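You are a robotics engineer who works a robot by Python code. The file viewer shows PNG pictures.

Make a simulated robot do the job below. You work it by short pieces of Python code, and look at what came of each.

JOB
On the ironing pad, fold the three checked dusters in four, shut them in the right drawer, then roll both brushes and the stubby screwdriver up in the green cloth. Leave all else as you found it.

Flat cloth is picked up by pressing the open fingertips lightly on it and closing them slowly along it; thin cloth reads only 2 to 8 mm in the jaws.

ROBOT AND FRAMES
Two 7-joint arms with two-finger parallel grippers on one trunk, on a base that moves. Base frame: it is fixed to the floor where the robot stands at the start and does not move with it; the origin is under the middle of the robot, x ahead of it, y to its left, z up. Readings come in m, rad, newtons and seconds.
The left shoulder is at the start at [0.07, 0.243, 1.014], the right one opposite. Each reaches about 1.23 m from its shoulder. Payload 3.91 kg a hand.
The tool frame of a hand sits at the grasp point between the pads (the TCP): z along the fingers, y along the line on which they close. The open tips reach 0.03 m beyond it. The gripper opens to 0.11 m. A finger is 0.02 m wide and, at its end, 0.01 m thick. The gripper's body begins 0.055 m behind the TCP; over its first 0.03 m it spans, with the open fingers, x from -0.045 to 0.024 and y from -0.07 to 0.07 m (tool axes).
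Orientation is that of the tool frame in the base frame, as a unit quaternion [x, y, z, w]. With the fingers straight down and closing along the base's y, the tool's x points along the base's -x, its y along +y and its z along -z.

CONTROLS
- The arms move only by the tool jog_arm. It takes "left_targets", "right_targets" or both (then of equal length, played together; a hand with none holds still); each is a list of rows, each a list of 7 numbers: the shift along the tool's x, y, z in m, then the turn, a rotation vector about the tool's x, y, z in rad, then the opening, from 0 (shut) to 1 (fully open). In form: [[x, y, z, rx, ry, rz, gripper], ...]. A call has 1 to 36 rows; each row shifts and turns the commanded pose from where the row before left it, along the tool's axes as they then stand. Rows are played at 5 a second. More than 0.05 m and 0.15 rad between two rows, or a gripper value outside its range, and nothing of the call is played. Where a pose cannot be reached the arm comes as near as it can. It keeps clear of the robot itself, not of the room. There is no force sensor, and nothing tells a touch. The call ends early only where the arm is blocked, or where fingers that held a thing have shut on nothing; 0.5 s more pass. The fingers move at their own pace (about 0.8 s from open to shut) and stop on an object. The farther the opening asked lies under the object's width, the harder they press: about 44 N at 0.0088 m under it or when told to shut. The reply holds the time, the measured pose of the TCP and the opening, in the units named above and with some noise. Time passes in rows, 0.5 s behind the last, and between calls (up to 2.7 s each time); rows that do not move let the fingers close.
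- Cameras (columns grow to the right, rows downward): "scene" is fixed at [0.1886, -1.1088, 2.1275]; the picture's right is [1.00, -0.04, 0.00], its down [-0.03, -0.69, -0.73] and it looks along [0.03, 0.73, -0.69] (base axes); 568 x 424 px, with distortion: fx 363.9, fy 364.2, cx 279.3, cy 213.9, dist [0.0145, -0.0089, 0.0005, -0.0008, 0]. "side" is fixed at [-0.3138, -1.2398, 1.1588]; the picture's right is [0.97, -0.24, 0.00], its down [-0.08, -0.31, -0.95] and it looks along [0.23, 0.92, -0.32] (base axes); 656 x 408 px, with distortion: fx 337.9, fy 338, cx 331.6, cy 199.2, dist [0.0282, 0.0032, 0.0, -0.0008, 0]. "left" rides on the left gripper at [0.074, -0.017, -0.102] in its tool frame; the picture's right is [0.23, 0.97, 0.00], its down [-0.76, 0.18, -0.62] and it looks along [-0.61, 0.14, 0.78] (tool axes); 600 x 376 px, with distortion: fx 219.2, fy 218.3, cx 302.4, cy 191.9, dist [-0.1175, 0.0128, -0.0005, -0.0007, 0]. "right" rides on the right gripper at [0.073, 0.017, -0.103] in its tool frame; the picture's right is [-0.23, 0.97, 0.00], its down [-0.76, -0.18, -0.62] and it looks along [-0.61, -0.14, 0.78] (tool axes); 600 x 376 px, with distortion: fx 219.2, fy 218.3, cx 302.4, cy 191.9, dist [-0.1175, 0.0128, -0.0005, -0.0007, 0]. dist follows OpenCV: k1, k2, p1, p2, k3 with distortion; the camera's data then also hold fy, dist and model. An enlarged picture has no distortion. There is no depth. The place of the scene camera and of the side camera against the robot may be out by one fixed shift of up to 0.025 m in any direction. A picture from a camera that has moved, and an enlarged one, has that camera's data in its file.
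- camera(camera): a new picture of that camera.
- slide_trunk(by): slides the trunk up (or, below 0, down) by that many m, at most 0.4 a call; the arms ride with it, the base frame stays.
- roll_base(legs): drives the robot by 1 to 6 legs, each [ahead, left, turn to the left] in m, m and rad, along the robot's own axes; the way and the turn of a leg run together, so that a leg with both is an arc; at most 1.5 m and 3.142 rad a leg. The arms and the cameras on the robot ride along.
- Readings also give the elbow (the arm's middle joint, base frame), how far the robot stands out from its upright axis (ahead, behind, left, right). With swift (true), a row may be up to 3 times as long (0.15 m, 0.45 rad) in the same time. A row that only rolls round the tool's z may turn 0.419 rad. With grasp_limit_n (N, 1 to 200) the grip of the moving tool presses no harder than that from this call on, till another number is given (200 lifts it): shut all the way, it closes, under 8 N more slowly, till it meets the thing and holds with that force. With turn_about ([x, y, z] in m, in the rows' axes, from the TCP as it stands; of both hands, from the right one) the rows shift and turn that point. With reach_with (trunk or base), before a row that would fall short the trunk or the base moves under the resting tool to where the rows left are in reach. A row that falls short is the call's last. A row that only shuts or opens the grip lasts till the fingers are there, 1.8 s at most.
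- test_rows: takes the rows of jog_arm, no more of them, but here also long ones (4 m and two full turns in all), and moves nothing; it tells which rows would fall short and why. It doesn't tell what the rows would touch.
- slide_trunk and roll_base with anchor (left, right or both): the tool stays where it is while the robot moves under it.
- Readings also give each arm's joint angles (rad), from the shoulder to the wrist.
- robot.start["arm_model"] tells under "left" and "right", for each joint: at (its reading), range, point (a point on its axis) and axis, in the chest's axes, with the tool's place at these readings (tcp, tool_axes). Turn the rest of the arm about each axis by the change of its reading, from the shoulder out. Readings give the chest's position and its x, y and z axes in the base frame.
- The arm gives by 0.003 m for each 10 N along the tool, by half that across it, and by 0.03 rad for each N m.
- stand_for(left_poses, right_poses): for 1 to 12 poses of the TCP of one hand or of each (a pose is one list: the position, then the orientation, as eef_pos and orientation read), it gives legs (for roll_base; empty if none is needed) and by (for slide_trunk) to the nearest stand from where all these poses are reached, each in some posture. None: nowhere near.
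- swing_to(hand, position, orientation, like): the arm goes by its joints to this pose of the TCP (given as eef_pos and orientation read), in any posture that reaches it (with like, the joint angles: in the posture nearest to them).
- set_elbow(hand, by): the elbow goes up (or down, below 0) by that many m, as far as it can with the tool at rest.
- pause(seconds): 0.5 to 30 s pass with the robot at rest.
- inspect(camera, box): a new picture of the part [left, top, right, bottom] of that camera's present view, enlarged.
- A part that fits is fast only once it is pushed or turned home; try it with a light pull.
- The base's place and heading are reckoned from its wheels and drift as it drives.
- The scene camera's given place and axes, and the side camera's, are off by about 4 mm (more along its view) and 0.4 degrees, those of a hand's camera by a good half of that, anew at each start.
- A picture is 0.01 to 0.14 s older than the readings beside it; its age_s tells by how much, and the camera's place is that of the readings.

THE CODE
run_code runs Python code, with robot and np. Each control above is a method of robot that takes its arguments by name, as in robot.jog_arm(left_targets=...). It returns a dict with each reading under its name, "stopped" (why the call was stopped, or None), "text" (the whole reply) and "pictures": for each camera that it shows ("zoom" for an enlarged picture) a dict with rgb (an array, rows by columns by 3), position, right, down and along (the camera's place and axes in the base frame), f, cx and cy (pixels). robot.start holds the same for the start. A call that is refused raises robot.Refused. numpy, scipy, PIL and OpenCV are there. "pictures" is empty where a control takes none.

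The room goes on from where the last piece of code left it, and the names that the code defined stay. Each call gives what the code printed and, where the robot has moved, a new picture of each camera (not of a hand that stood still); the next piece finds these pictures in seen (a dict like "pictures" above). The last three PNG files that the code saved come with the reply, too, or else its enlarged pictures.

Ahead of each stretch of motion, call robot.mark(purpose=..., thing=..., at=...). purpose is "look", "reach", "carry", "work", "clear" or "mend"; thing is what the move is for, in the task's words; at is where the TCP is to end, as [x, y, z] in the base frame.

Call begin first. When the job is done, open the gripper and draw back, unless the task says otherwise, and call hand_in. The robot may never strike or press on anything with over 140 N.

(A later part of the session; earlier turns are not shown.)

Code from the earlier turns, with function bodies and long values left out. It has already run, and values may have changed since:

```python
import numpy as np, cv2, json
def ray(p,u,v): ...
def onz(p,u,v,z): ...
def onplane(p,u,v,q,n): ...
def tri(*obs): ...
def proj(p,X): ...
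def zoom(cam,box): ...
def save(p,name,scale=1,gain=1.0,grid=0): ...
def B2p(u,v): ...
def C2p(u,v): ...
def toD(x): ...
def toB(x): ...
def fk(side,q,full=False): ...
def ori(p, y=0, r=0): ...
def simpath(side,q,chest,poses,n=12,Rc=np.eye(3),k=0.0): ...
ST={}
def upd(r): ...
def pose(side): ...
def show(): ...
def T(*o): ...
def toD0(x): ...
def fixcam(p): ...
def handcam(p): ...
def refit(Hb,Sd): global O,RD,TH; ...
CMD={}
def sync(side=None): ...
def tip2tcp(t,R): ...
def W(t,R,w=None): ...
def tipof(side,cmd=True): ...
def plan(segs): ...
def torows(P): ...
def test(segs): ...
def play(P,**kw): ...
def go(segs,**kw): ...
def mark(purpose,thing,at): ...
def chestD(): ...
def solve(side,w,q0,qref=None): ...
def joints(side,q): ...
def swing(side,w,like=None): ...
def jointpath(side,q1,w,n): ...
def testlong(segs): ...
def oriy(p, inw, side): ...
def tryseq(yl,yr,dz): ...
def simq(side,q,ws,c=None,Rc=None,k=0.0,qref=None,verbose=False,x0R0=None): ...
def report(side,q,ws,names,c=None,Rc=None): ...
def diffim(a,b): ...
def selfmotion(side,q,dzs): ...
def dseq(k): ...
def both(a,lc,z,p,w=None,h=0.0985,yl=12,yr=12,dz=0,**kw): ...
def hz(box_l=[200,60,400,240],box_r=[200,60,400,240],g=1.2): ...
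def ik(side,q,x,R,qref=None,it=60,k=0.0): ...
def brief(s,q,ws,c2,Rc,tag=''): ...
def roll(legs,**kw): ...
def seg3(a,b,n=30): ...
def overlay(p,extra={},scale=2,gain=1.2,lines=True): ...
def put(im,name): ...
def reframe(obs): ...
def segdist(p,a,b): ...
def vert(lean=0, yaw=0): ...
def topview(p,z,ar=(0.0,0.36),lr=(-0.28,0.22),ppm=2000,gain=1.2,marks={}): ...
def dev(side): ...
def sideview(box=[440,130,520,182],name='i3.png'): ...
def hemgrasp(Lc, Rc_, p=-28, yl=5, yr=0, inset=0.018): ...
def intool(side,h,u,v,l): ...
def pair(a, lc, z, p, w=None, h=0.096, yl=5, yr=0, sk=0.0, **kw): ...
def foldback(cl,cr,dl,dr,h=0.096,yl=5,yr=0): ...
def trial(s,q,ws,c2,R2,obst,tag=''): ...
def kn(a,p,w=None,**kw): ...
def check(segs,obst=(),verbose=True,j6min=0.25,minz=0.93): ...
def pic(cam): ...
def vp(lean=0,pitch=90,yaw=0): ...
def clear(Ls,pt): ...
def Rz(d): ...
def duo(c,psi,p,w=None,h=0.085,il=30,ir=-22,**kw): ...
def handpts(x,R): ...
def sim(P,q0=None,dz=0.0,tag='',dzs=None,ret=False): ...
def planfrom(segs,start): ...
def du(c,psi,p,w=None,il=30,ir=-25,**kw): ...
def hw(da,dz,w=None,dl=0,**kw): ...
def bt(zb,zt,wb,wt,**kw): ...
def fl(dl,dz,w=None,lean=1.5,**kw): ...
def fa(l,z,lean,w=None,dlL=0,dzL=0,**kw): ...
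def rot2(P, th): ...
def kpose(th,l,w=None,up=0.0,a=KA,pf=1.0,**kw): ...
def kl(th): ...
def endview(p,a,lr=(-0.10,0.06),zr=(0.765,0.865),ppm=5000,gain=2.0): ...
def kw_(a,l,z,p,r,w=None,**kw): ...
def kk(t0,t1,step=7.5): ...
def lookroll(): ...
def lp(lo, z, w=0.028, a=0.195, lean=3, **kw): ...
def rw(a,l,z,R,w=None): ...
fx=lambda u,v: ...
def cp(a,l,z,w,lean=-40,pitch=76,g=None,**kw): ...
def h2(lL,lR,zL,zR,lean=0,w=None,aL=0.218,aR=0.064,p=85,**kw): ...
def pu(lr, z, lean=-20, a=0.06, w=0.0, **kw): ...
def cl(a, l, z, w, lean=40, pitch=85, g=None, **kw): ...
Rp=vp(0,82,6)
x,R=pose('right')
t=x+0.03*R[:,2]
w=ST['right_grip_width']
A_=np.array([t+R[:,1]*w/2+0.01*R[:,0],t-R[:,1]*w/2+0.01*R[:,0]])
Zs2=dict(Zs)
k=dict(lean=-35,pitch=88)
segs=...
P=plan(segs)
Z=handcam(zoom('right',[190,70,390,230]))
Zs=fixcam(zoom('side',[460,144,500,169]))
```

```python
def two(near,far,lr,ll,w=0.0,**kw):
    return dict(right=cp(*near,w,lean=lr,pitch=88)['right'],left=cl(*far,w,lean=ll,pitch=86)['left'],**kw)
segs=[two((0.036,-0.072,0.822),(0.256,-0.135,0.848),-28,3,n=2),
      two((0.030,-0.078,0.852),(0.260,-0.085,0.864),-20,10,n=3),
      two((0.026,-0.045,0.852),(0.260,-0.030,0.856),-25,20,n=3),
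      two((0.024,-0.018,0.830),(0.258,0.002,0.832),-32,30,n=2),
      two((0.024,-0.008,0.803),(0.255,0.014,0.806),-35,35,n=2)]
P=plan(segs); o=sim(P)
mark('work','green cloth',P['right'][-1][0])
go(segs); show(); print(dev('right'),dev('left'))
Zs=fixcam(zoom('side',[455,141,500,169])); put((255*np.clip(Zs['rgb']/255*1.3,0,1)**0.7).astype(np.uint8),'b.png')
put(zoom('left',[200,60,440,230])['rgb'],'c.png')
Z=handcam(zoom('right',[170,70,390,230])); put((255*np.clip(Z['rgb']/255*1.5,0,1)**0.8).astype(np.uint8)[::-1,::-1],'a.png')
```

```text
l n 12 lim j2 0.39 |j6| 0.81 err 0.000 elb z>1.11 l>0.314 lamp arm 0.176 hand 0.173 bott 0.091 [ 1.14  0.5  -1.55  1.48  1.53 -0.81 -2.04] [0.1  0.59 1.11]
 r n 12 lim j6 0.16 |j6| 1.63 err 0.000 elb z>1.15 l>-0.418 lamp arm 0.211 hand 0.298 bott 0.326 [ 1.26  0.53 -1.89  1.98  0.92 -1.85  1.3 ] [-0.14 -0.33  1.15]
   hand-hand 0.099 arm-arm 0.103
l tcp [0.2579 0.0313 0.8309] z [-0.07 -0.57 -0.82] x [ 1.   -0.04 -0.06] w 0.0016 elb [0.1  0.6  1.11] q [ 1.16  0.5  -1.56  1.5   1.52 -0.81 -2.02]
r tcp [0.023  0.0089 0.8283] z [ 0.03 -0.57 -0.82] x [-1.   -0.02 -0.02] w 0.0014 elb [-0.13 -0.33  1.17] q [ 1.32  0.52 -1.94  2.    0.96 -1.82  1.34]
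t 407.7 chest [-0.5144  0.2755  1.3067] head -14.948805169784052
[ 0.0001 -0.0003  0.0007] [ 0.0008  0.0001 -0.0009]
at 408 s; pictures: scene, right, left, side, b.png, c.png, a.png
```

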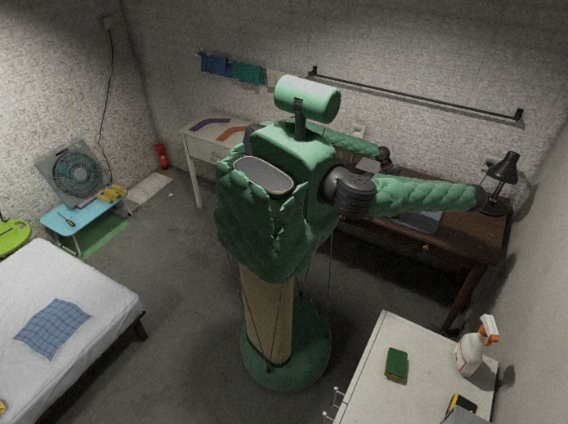

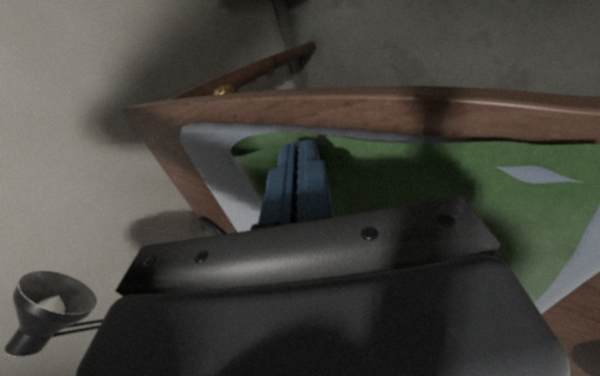

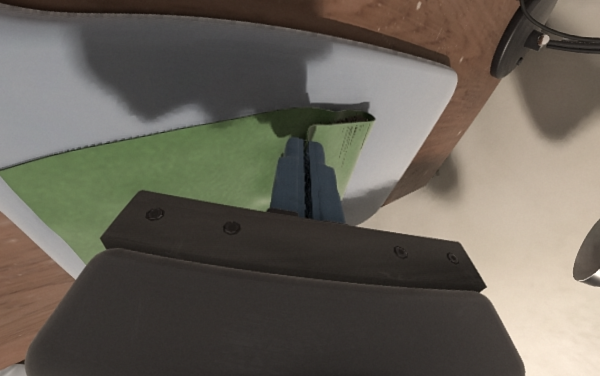

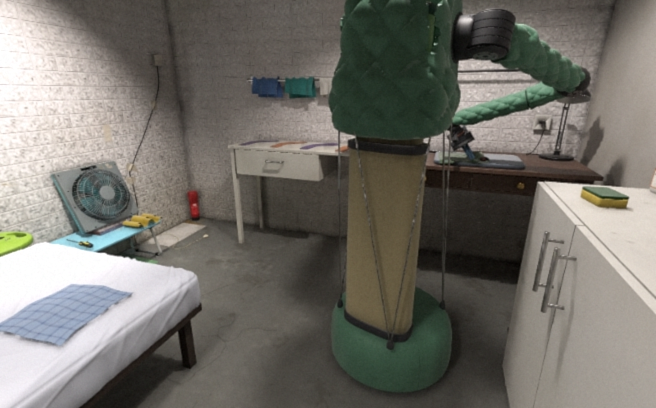

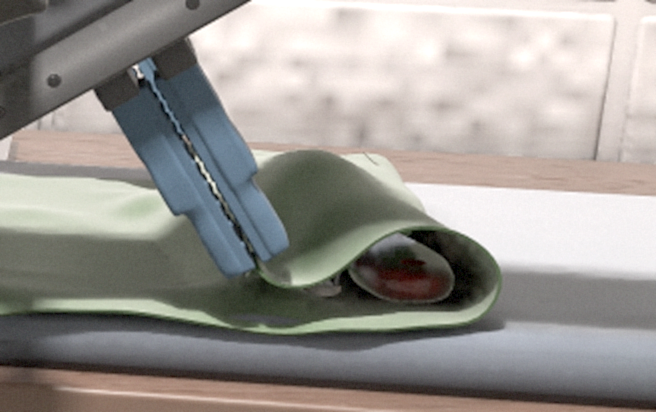

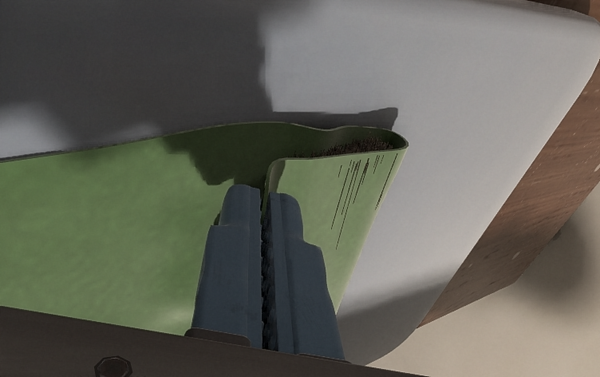

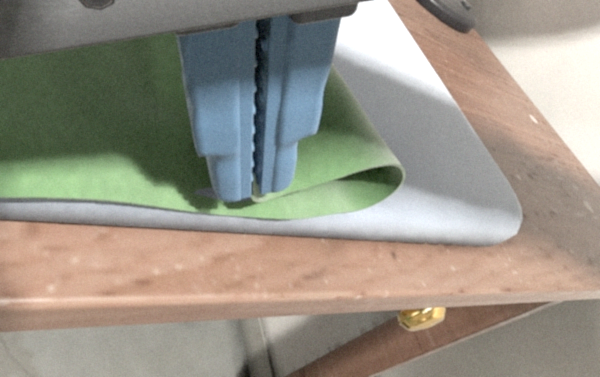

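```python
segs=[two((0.023,0.004,0.797),(0.254,0.021,0.800),-35,35,n=2),
      two((0.023,0.004,0.796),(0.254,0.022,0.799),-35,35,w=0.014,n=3),
      two((0.024,0.022,0.806),(0.252,0.042,0.808),-32,32,w=0.02,n=2),
      h2(0.135,0.115,0.815,0.815,0,0.030,aL=0.212,aR=0.058)]
P=plan(segs); o=sim(P)
mark('reach','green cloth',P['right'][-1][0])
go(segs); show(); print(dev('right'),dev('left'))
Kr=pic('right'); Kl=pic('left')
A=topview(Kr,0.785,ar=(-0.02,0.16),lr=(-0.12,0.22),ppm=2600,gain=1.6); B=topview(Kl,0.785,ar=(0.13,0.31),lr=(-0.12,0.22),ppm=2600,gain=1.3)
put(np.vstack([B,A]),'a.png')
Zs=fixcam(zoom('side',[428,136,500,182])); put(np.clip(Zs['rgb']*1.25,0,255).astype(np.uint8),'b.png')
```

```text
l n 12 lim j6 0.72 |j6| 0.80 err 0.000 elb z>1.10 l>0.597 lamp arm 0.445 hand 0.404 bott 0.087 [ 1.34  0.52 -1.77  1.62  1.43 -1.29 -1.75] [0.12 0.6  1.19]
 r n 12 lim j6 0.20 |j6| 1.37 err 0.000 elb z>1.13 l>-0.336 lamp arm 0.203 hand 0.411 bott 0.381 [ 1.21  0.56 -1.72  2.    1.06 -1.37  1.25] [-0.15 -0.34  1.13]
   hand-hand 0.034 arm-arm 0.093
l tcp [0.2152 0.1347 0.8452] z [-0.09  0.   -1.  ] x [ 1.    0.   -0.09] w 0.0284 elb [0.12 0.6  1.19] q [ 1.35  0.52 -1.77  1.64  1.42 -1.3  -1.73]
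r tcp [0.0552 0.1152 0.8449] z [ 0.09 -0.   -1.  ] x [-1.    0.   -0.09] w 0.0308 elb [-0.16 -0.34  1.14] q [ 1.21  0.56 -1.71  2.02  1.05 -1.38  1.26]
t 411.0 chest [-0.5143  0.2757  1.3077] head -14.948805169784052
[-0.0002  0.0002  0.0003] [ 0.0006 -0.0003 -0.001 ]
at 411 s; pictures: scene, right, left, side, a.png, b.png
```

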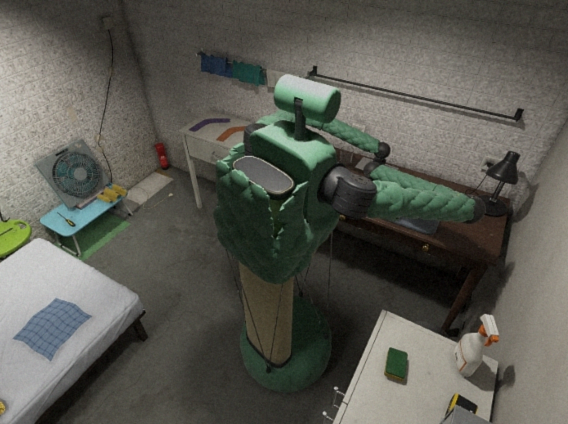

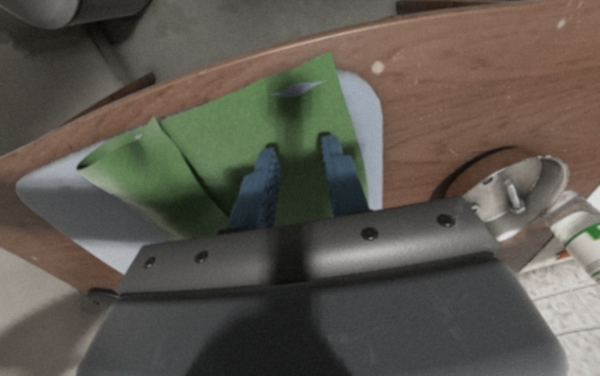

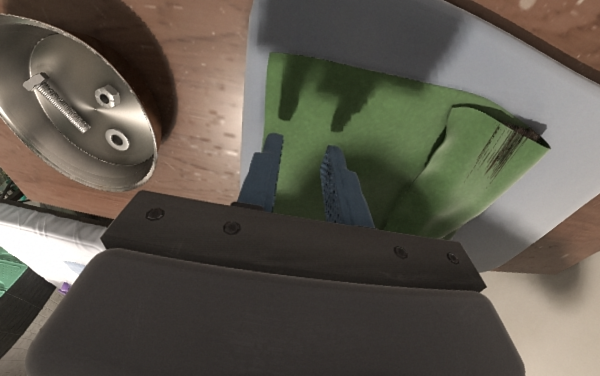

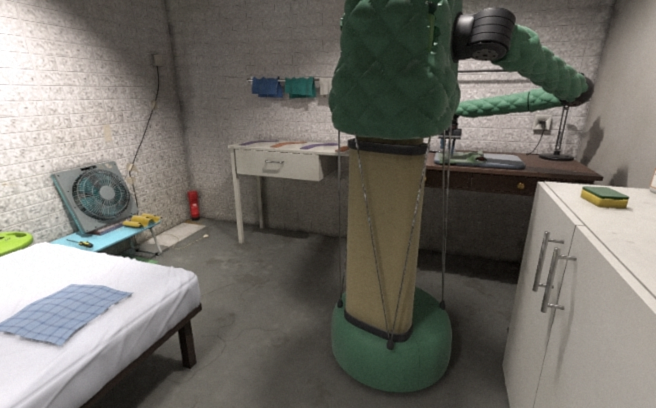

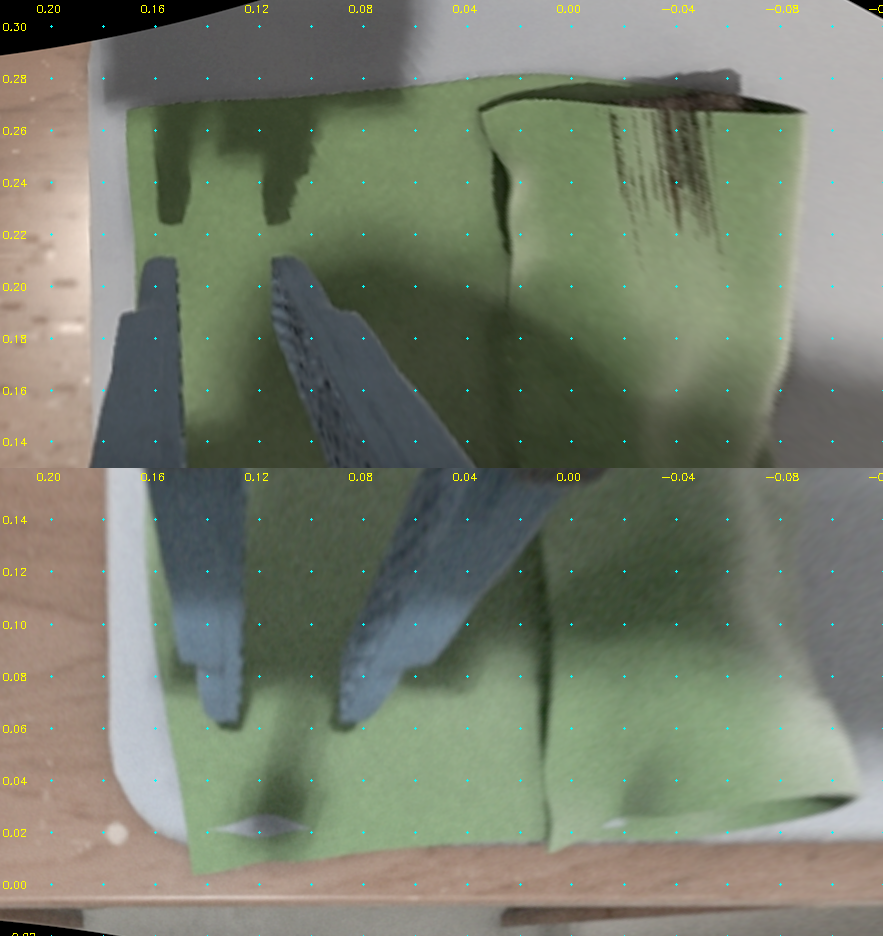

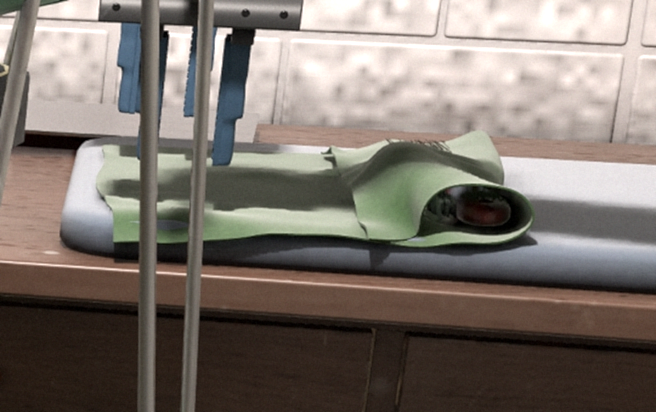

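```python
kk_=dict(aL=0.213,aR=0.060,p=86)
segs=[h2(0.153,0.142,0.792,0.792,-1.5,0.036,n=2,**kk_),h2(0.153,0.142,0.7828,0.7828,-1.5,0.036,n=2,**kk_),
      h2(0.137,0.126,0.7828,0.7828,-1.5,0.0,n=9,**kk_),h2(0.137,0.126,0.7828,0.7828,-1.5,0.0,n=1,**kk_)]
P=plan(segs); o=sim(P)
mark('reach','green cloth',P['right'][-1][0])
go(segs,grasp_limit_n=40); show(); print(dev('right'),dev('left'))
put(zoom('left',[220,80,400,200])['rgb'],'c.png')
Z=handcam(zoom('right',[210,80,390,200])); put((255*np.clip(Z['rgb']/255*1.5,0,1)**0.8).astype(np.uint8)[::-1,::-1],'a.png')
```

```text
l n 14 lim j6 0.74 |j6| 1.23 err 0.000 elb z>1.17 l>0.602 lamp arm 0.457 hand 0.452 bott 0.117 [ 1.3   0.52 -1.78  1.61  1.39 -1.23 -1.75] [0.12 0.6  1.17]
 r n 14 lim j4 0.54 |j6| 1.37 err 0.000 elb z>1.11 l>-0.322 lamp arm 0.213 hand 0.450 bott 0.352 [ 1.18  0.52 -1.74  1.94  1.04 -1.37  1.25] [-0.14 -0.32  1.12]
   hand-hand 0.029 arm-arm 0.084
right off [0.0003 0.002  0.004 ] [-0.0006  0.0025  0.0033]
l tcp [0.2151 0.1385 0.8156] z [-0.07 -0.02 -1.  ] x [ 1.    0.   -0.07] w 0.0029 elb [0.12 0.61 1.18] q [ 1.31  0.52 -1.78  1.62  1.39 -1.24 -1.74]
r tcp [0.0583 0.1288 0.8164] z [ 0.07 -0.03 -1.  ] x [-1.   -0.01 -0.07] w 0.0024 elb [-0.15 -0.32  1.12] q [ 1.18  0.52 -1.73  1.96  1.04 -1.39  1.26]
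t 414.0 chest [-0.5159  0.277   1.3072] head -14.948805169784052
[0.0003 0.002  0.004 ] [0.     0.0007 0.0016]
at 414 s; pictures: scene, right, left, side, c.png, a.png
```

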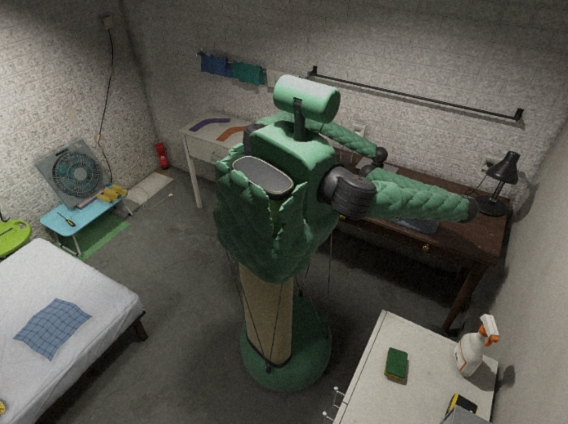

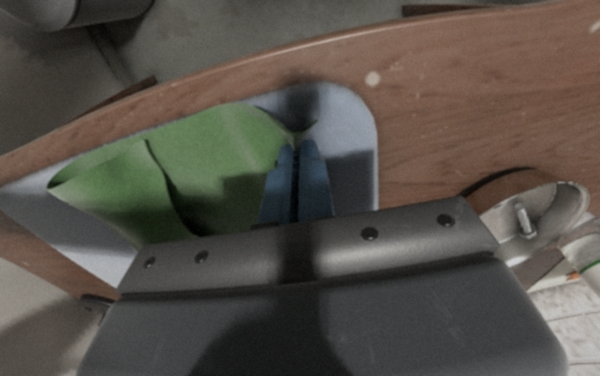

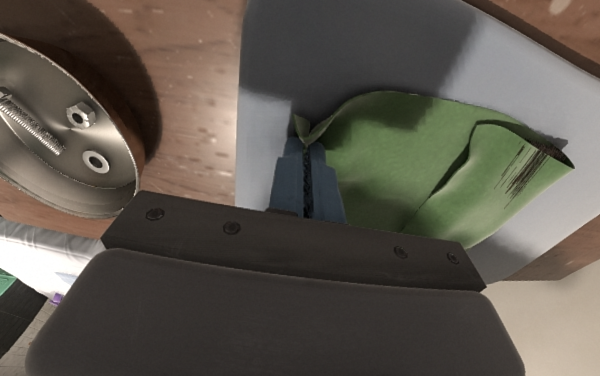

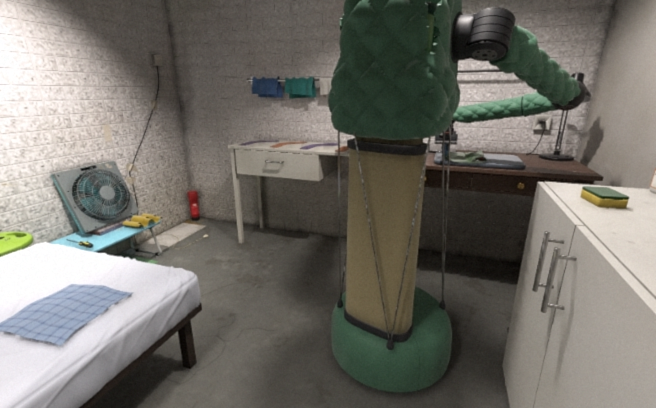

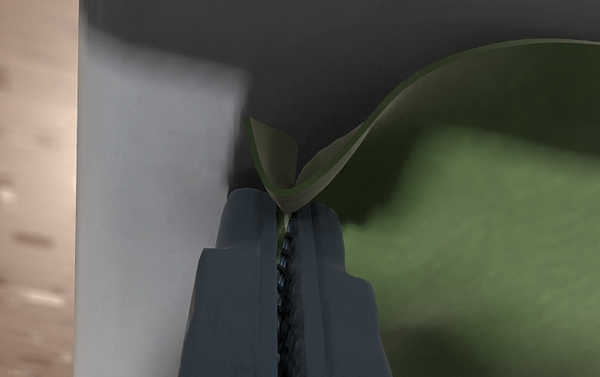

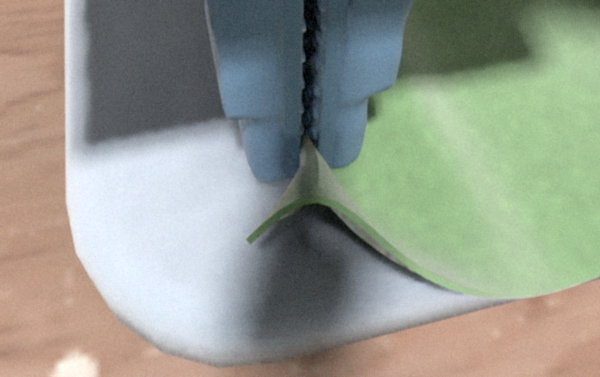

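```python
def wr(near,far,lean,da,w=0.0,**kw): return h2(far[0],near[0],far[1],near[1],lean,w,aL=0.213+da,aR=0.060+da+0.002,p=86,**kw)
wrap=[wr((0.118,0.806),(0.130,0.805),0,0.001,n=1),wr((0.100,0.843),(0.115,0.838),3,0.002,n=1),wr((0.055,0.889),(0.075,0.880),8,0.005,n=2),wr((-0.008,0.910),(0.014,0.899),14,0.009,n=2),
      wr((-0.062,0.888),(-0.043,0.880),20,0.012,n=2),wr((-0.096,0.846),(-0.079,0.840),25,0.014,n=2),wr((-0.106,0.812),(-0.091,0.808),28,0.014,n=2)]
P=plan(wrap); o=sim(P)
mark('work','green cloth',P['right'][-1][0])
go(wrap); show(); print(dev('right'),dev('left'))
put(zoom('left',[130,50,400,230])['rgb'],'c.png')
Z=handcam(zoom('right',[230,50,500,230])); put((255*np.clip(Z['rgb']/255*1.5,0,1)**0.8).astype(np.uint8)[::-1,::-1],'a.png')
Zs=fixcam(zoom('side',[458,138,512,172])); put((255*np.clip(Zs['rgb']/255*1.3,0,1)**0.7).astype(np.uint8),'b.png')
```

```text
l n 12 lim j2 0.23 |j6| 1.28 err 0.000 elb z>1.18 l>0.241 lamp arm 0.135 hand 0.139 bott 0.136 [ 1.34 -0.17 -1.89  0.8   1.52 -1.7  -1.85] [0.07 0.24 1.18]
 r n 12 lim j4 0.47 |j6| 0.98 err 0.000 elb z>1.13 l>-0.465 lamp arm 0.159 hand 0.163 bott 0.210 [ 1.08  0.98 -1.52  1.83  1.63 -0.98  0.47] [-0.35 -0.46  1.15]
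   hand-hand 0.026 arm-arm 0.076
l tcp [ 0.229  -0.1069  0.8349] z [-0.07  0.47 -0.88] x [ 1.    0.03 -0.06] w 0.0029 elb [0.07 0.25 1.18] q [ 1.36 -0.15 -1.89  0.86  1.53 -1.7  -1.82]
r tcp [ 0.0743 -0.1203  0.8391] z [ 0.07  0.47 -0.88] x [-1.    0.03 -0.06] w 0.0023 elb [-0.35 -0.46  1.16] q [ 1.08  0.99 -1.51  1.86  1.6  -0.98  0.5 ]
t 417.6 chest [-0.516   0.2695  1.3077] head -14.948805169784052
[ 0.0004 -0.0002  0.001 ] [-0.0001 -0.0019 -0.0008]
at 418 s; pictures: scene, right, left, side, c.png, a.png, b.png
```

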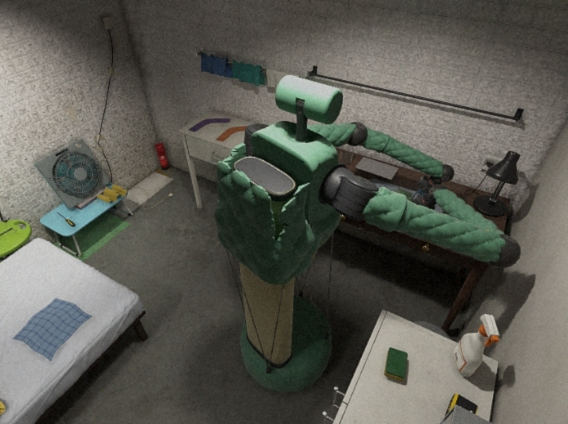

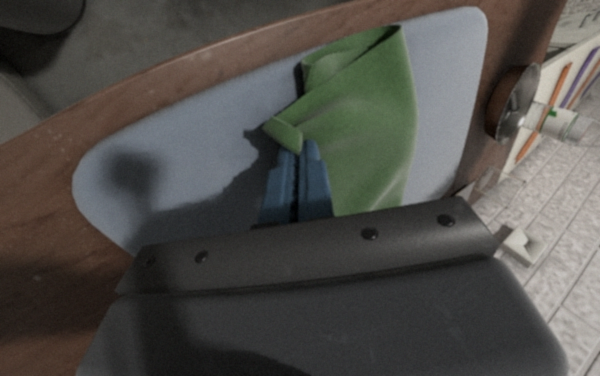

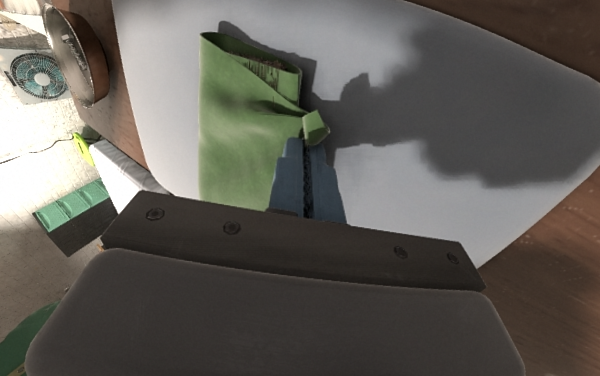

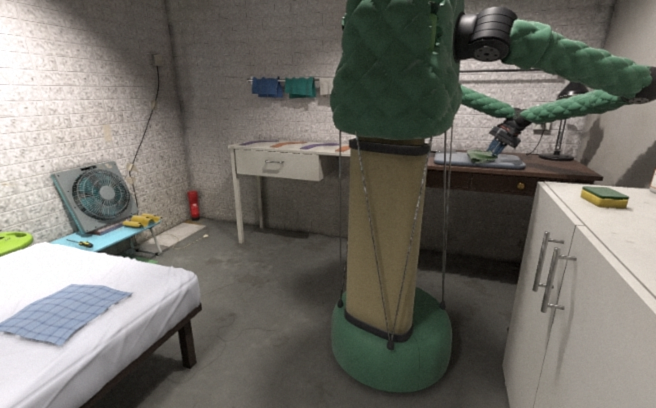

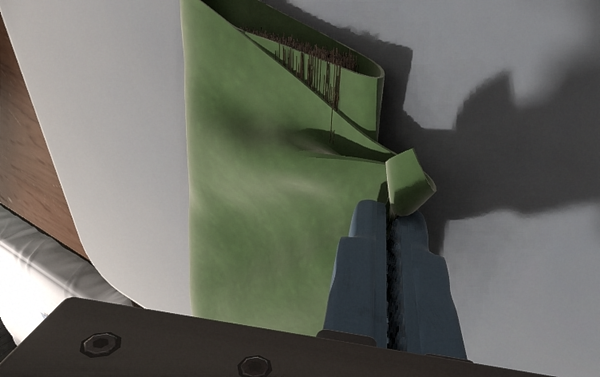

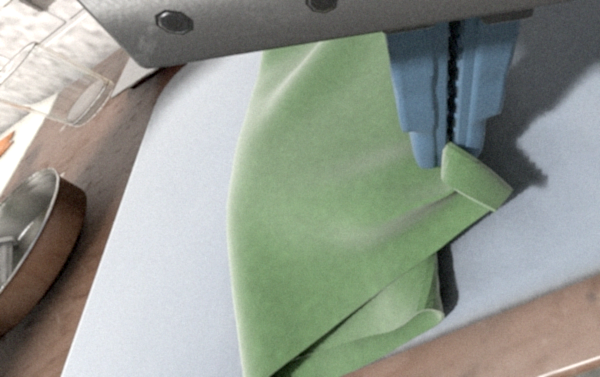

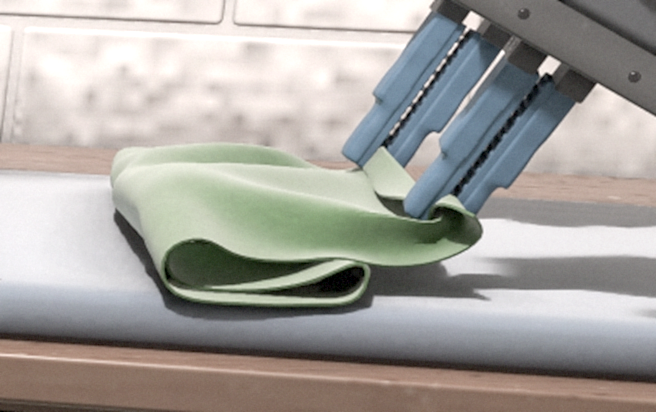

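```python
Kr=pic('right'); Kl=pic('left')
A=topview(Kr,0.797,ar=(-0.02,0.16),lr=(-0.18,0.08),ppm=2800,gain=1.6); B=topview(Kl,0.797,ar=(0.13,0.31),lr=(-0.18,0.08),ppm=2800,gain=1.3)
put(np.vstack([B,A]),'a.png')
Zs2=dict(Zs); Zs2['position']=Zs['position']+[0,-0.0075,0]
put(endview(Zs2,0.02,lr=(-0.16,0.06),zr=(0.765,0.875),ppm=4000,gain=1.2),'b.png')
```

```text
at 418 s; pictures: a.png, b.png
```

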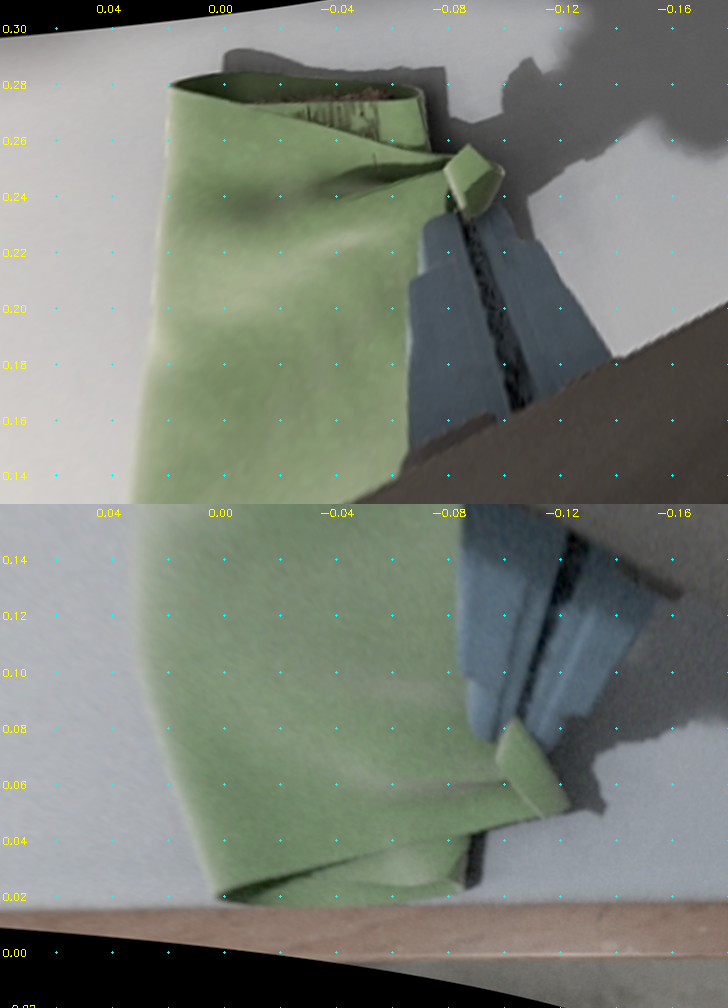

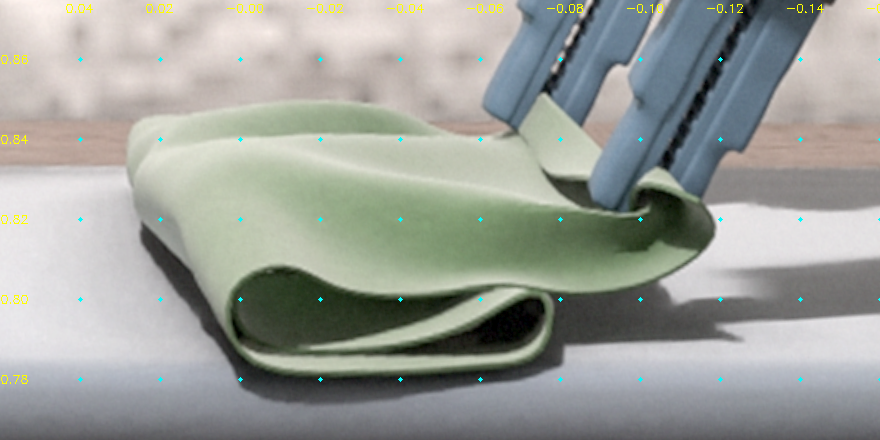

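```python
s1=[wr((-0.126,0.802),(-0.112,0.800),24,0.015,n=3)]
s2=[wr((-0.130,0.801),(-0.116,0.799),20,0.015,w=0.02,n=3),wr((-0.168,0.798),(-0.154,0.797),10,0.017,w=0.024,n=3),wr((-0.16,0.83),(-0.146,0.83),4,0.017,w=0.04,n=2)]
o=sim(plan(s1+s2))
mark('work','green cloth',plan(s1)['right'][-1][0])
go(s1); print(dev('right'),dev('left'))
Zs=fixcam(zoom('side',[462,138,516,172])); Zs2=dict(Zs); Zs2['position']=Zs['position']+[0,-0.0075,0]
put(endview(Zs2,0.02,lr=(-0.17,0.05),zr=(0.765,0.875),ppm=4000,gain=1.2),'b.png')
Kr=pic('right'); Kl=pic('left')
A=topview(Kr,0.797,ar=(-0.02,0.16),lr=(-0.18,0.08),ppm=2400,gain=1.6); B=topview(Kl,0.797,ar=(0.13,0.31),lr=(-0.18,0.08),ppm=2400,gain=1.3)
put(np.vstack([B,A]),'a.png')
```

```text
l n 11 lim j2 0.23 |j6| 1.39 err 0.000 elb z>1.17 l>0.233 lamp arm 0.129 hand 0.133 bott 0.252 [ 1.35 -0.04 -1.75  1.    1.53 -1.39 -1.82] [0.1  0.3  1.18]
 r n 11 lim j4 0.62 |j6| 0.99 err 0.000 elb z>1.15 l>-0.470 lamp arm 0.155 hand 0.160 bott 0.210 [ 1.21  0.96 -1.61  1.9   1.26 -1.23  0.73] [-0.32 -0.47  1.18]
   hand-hand 0.026 arm-arm 0.075
left off [ 0.0001 -0.0024 -0.0015] [ 0.0003 -0.0015  0.0013]
[ 0.0003 -0.0001  0.0007] [ 0.0001 -0.0024 -0.0015]
at 419 s; pictures: scene, right, left, side, b.png, a.png
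```

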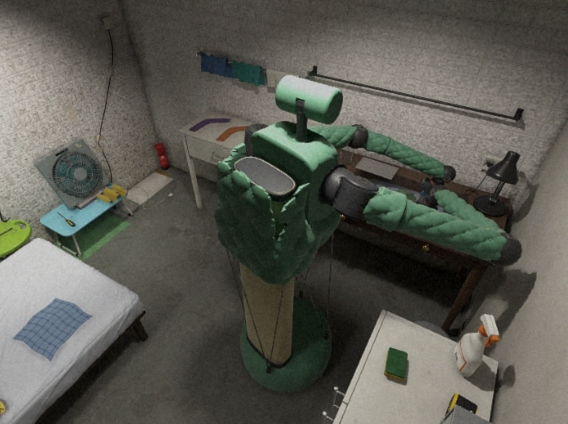

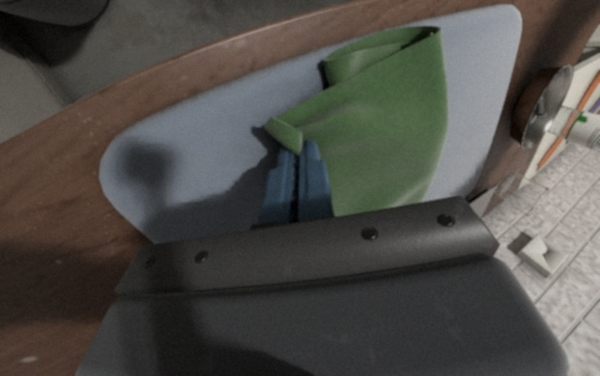

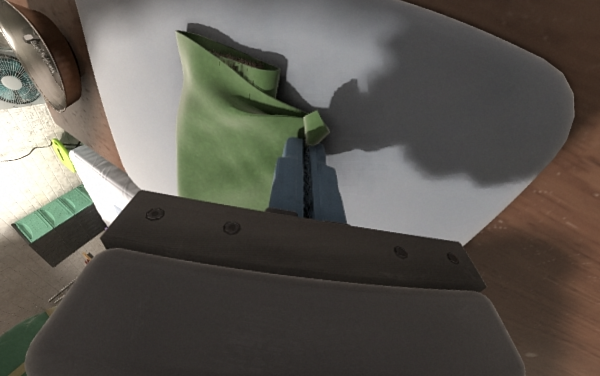

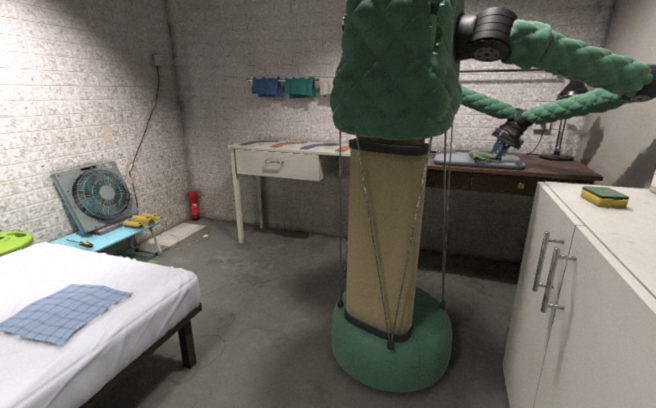

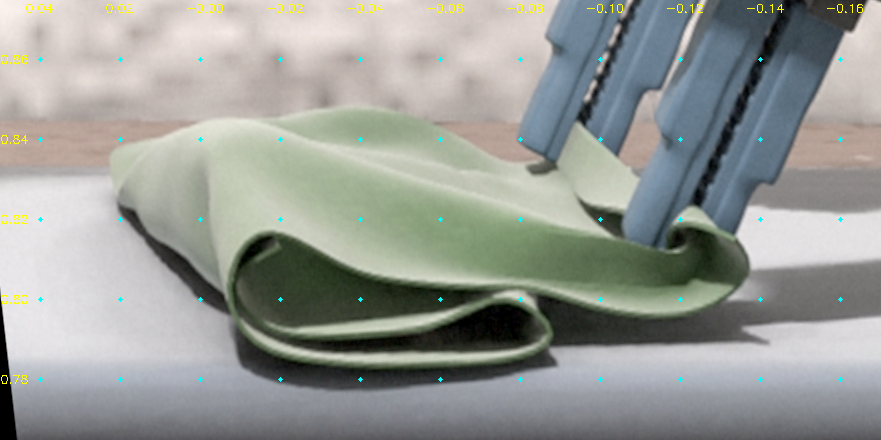

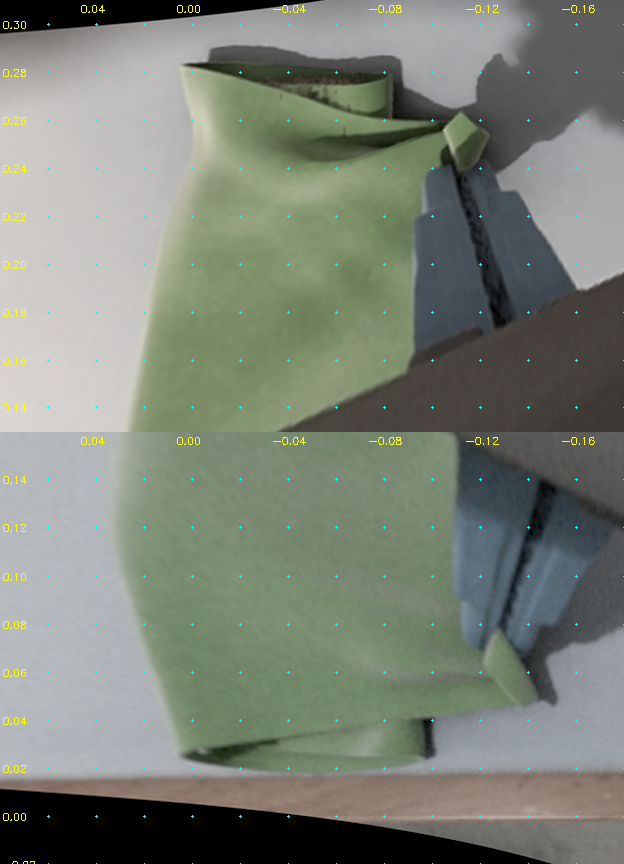

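```python
mark('clear','green cloth',plan(s2)['right'][-1][0])
go(s2); show(); print(dev('right'),dev('left'))
Zs=fixcam(zoom('side',[462,138,516,172])); Zs2=dict(Zs); Zs2['position']=Zs['position']+[0,-0.0075,0]
put(endview(Zs2,0.02,lr=(-0.19,0.05),zr=(0.765,0.875),ppm=3800,gain=1.2),'b.png')
Kr=pic('right'); Kl=pic('left')
A=topview(Kr,0.79,ar=(-0.02,0.16),lr=(-0.22,0.08),ppm=2400,gain=1.6); B=topview(Kl,0.79,ar=(0.13,0.31),lr=(-0.22,0.08),ppm=2400,gain=1.3)
put(np.vstack([B,A]),'a.png')
```

```text
l tcp [ 0.2334 -0.1472  0.8599] z [-0.07  0.07 -1.  ] x [ 1.    0.   -0.07] w 0.0398 elb [0.1  0.31 1.19] q [ 1.36 -0.03 -1.74  1.03  1.52 -1.39 -1.8 ]
r tcp [ 0.077  -0.1605  0.8608] z [ 0.07  0.08 -0.99] x [-1.    0.01 -0.07] w 0.0404 elb [-0.33 -0.46  1.19] q [ 1.22  0.97 -1.62  1.92  1.26 -1.22  0.74]
t 421.7 chest [-0.5155  0.2706  1.3079] head -14.948805169784052
[0.0001 0.0016 0.0012] [ 0.0013  0.0009 -0.0013]
at 422 s; pictures: scene, right, left, side, b.png, a.png
```

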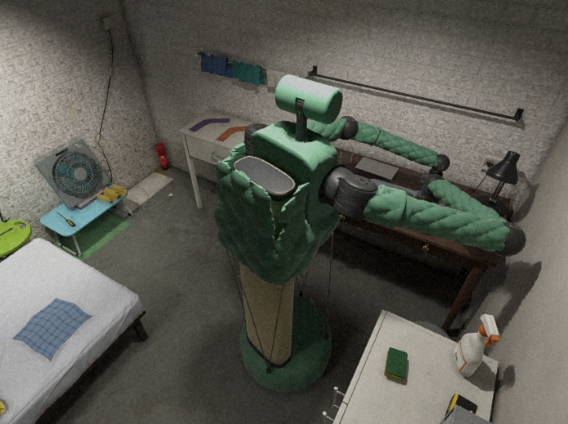

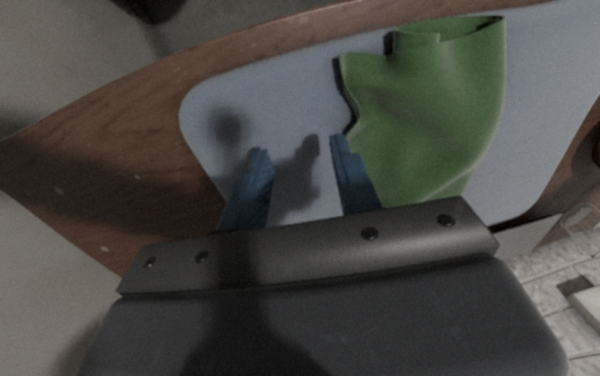

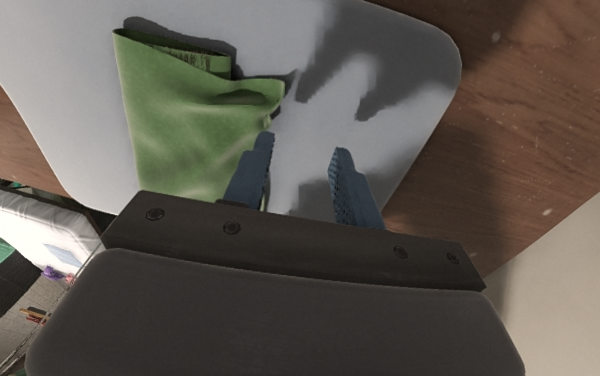

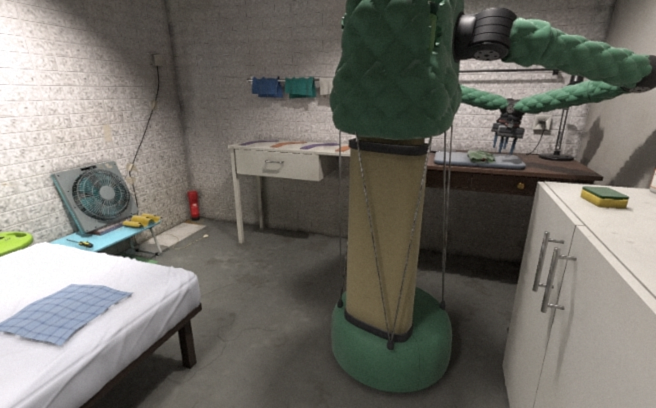

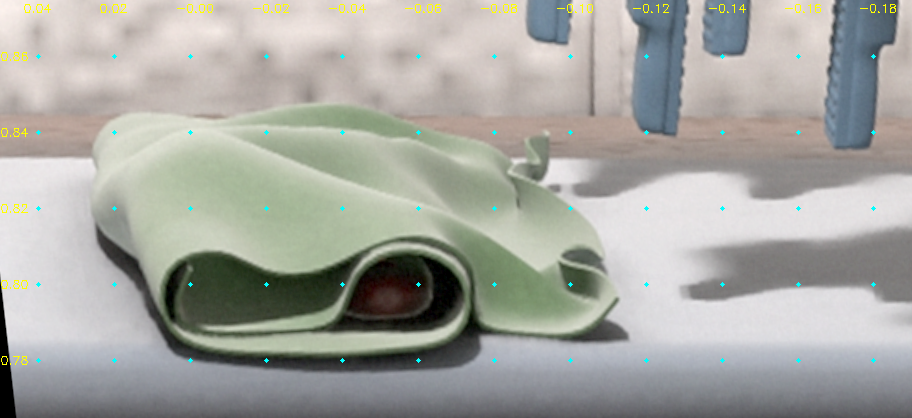

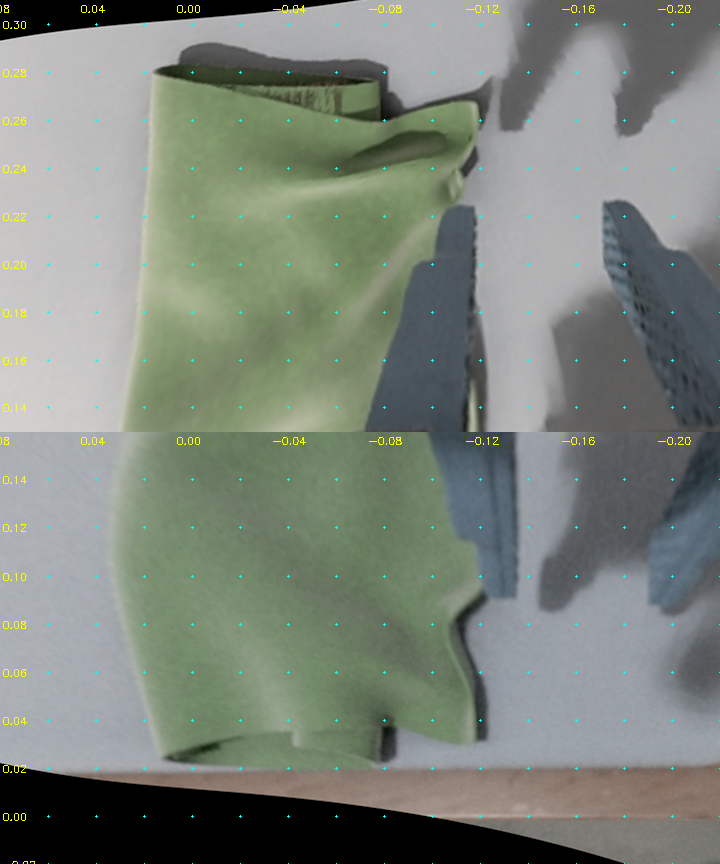

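```python
def cz(l,z,w,lean=0,dl=0.0,g=None,**kw): return h2(l+dl,l,z,z,lean,w if g is None else g,aL=0.218,aR=0.090,p=78,**kw)
s1=[h2(-0.09,-0.10,0.85,0.85,2,0.08,aL=0.224,aR=0.084,p=82),cz(-0.027,0.842,0.11,n=2)]
s2=[cz(-0.027,0.80,0.11,n=2),cz(-0.027,0.7895,0.11,n=2),cz(-0.047,0.7895,0.094,n=3)]
s3=[cz(-0.036,0.789,0.066,n=3),cz(-0.036,0.789,0.0,n=1)]
s4=[cz(-0.03,0.815,0.0,n=2),cz(0.0,0.845,0.0,lean=14,n=3),cz(-0.02,0.825,0.0,lean=20,n=2),cz(-0.06,0.803,0.0,lean=12,n=3),cz(-0.09,0.792,0.0,lean=0,n=3)]
o=sim(plan(s1+s2+s3+s4))
mark('reach','green cloth with the brushes and the screwdriver',plan(s1)['right'][-1][0])
go(s1); show(); print(dev('right'),dev('left'))
Zs=fixcam(zoom('side',[455,136,512,172])); Zs2=dict(Zs); Zs2['position']=Zs['position']+[0,-0.0075,0]
put(endview(Zs2,0.09,lr=(-0.15,0.07),zr=(0.755,0.875),ppm=3800,gain=1.2),'b.png')
Kr=pic('right'); Kl=pic('left')
A=topview(Kr,0.795,ar=(-0.02,0.16),lr=(-0.16,0.08),ppm=2600,gain=1.6); B=topview(Kl,0.795,ar=(0.13,0.31),lr=(-0.16,0.08),ppm=2600,gain=1.3)
put(np.vstack([B,A]),'a.png')
```

```text
l n 28 lim j6 0.37 |j6| 1.34 err 0.000 elb z>1.15 l>0.334 lamp arm 0.184 hand 0.187 bott 0.159 [ 1.28  0.08 -1.71  1.09  1.59 -1.35 -1.88] [0.11 0.36 1.15]
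 r n 28 lim j4 0.50 |j6| 0.97 err 0.000 elb z>1.13 l>-0.462 lamp arm 0.187 hand 0.197 bott 0.253 [ 1.16  0.86 -1.66  1.95  0.98 -1.18  0.95] [-0.28 -0.44  1.15]
   hand-hand 0.029 arm-arm 0.090
l tcp [ 0.2247 -0.0261  0.8724] z [-0.21  0.   -0.98] x [ 0.98 -0.   -0.21] w 0.11 elb [0.13 0.45 1.19] q [ 1.35  0.23 -1.7   1.32  1.6  -1.38 -1.8 ]
r tcp [ 0.0838 -0.0262  0.8719] z [ 0.21 -0.   -0.98] x [-0.98 -0.   -0.21] w 0.11 elb [-0.25 -0.42  1.16] q [ 1.22  0.8  -1.64  2.04  1.   -1.29  1.07]
t 423.6 chest [-0.5149  0.2728  1.307 ] head -14.948805169784052
[0.0001 0.0008 0.0009] [ 0.0004  0.0009 -0.0002]
at 424 s; pictures: scene, right, left, side, b.png, a.png
```

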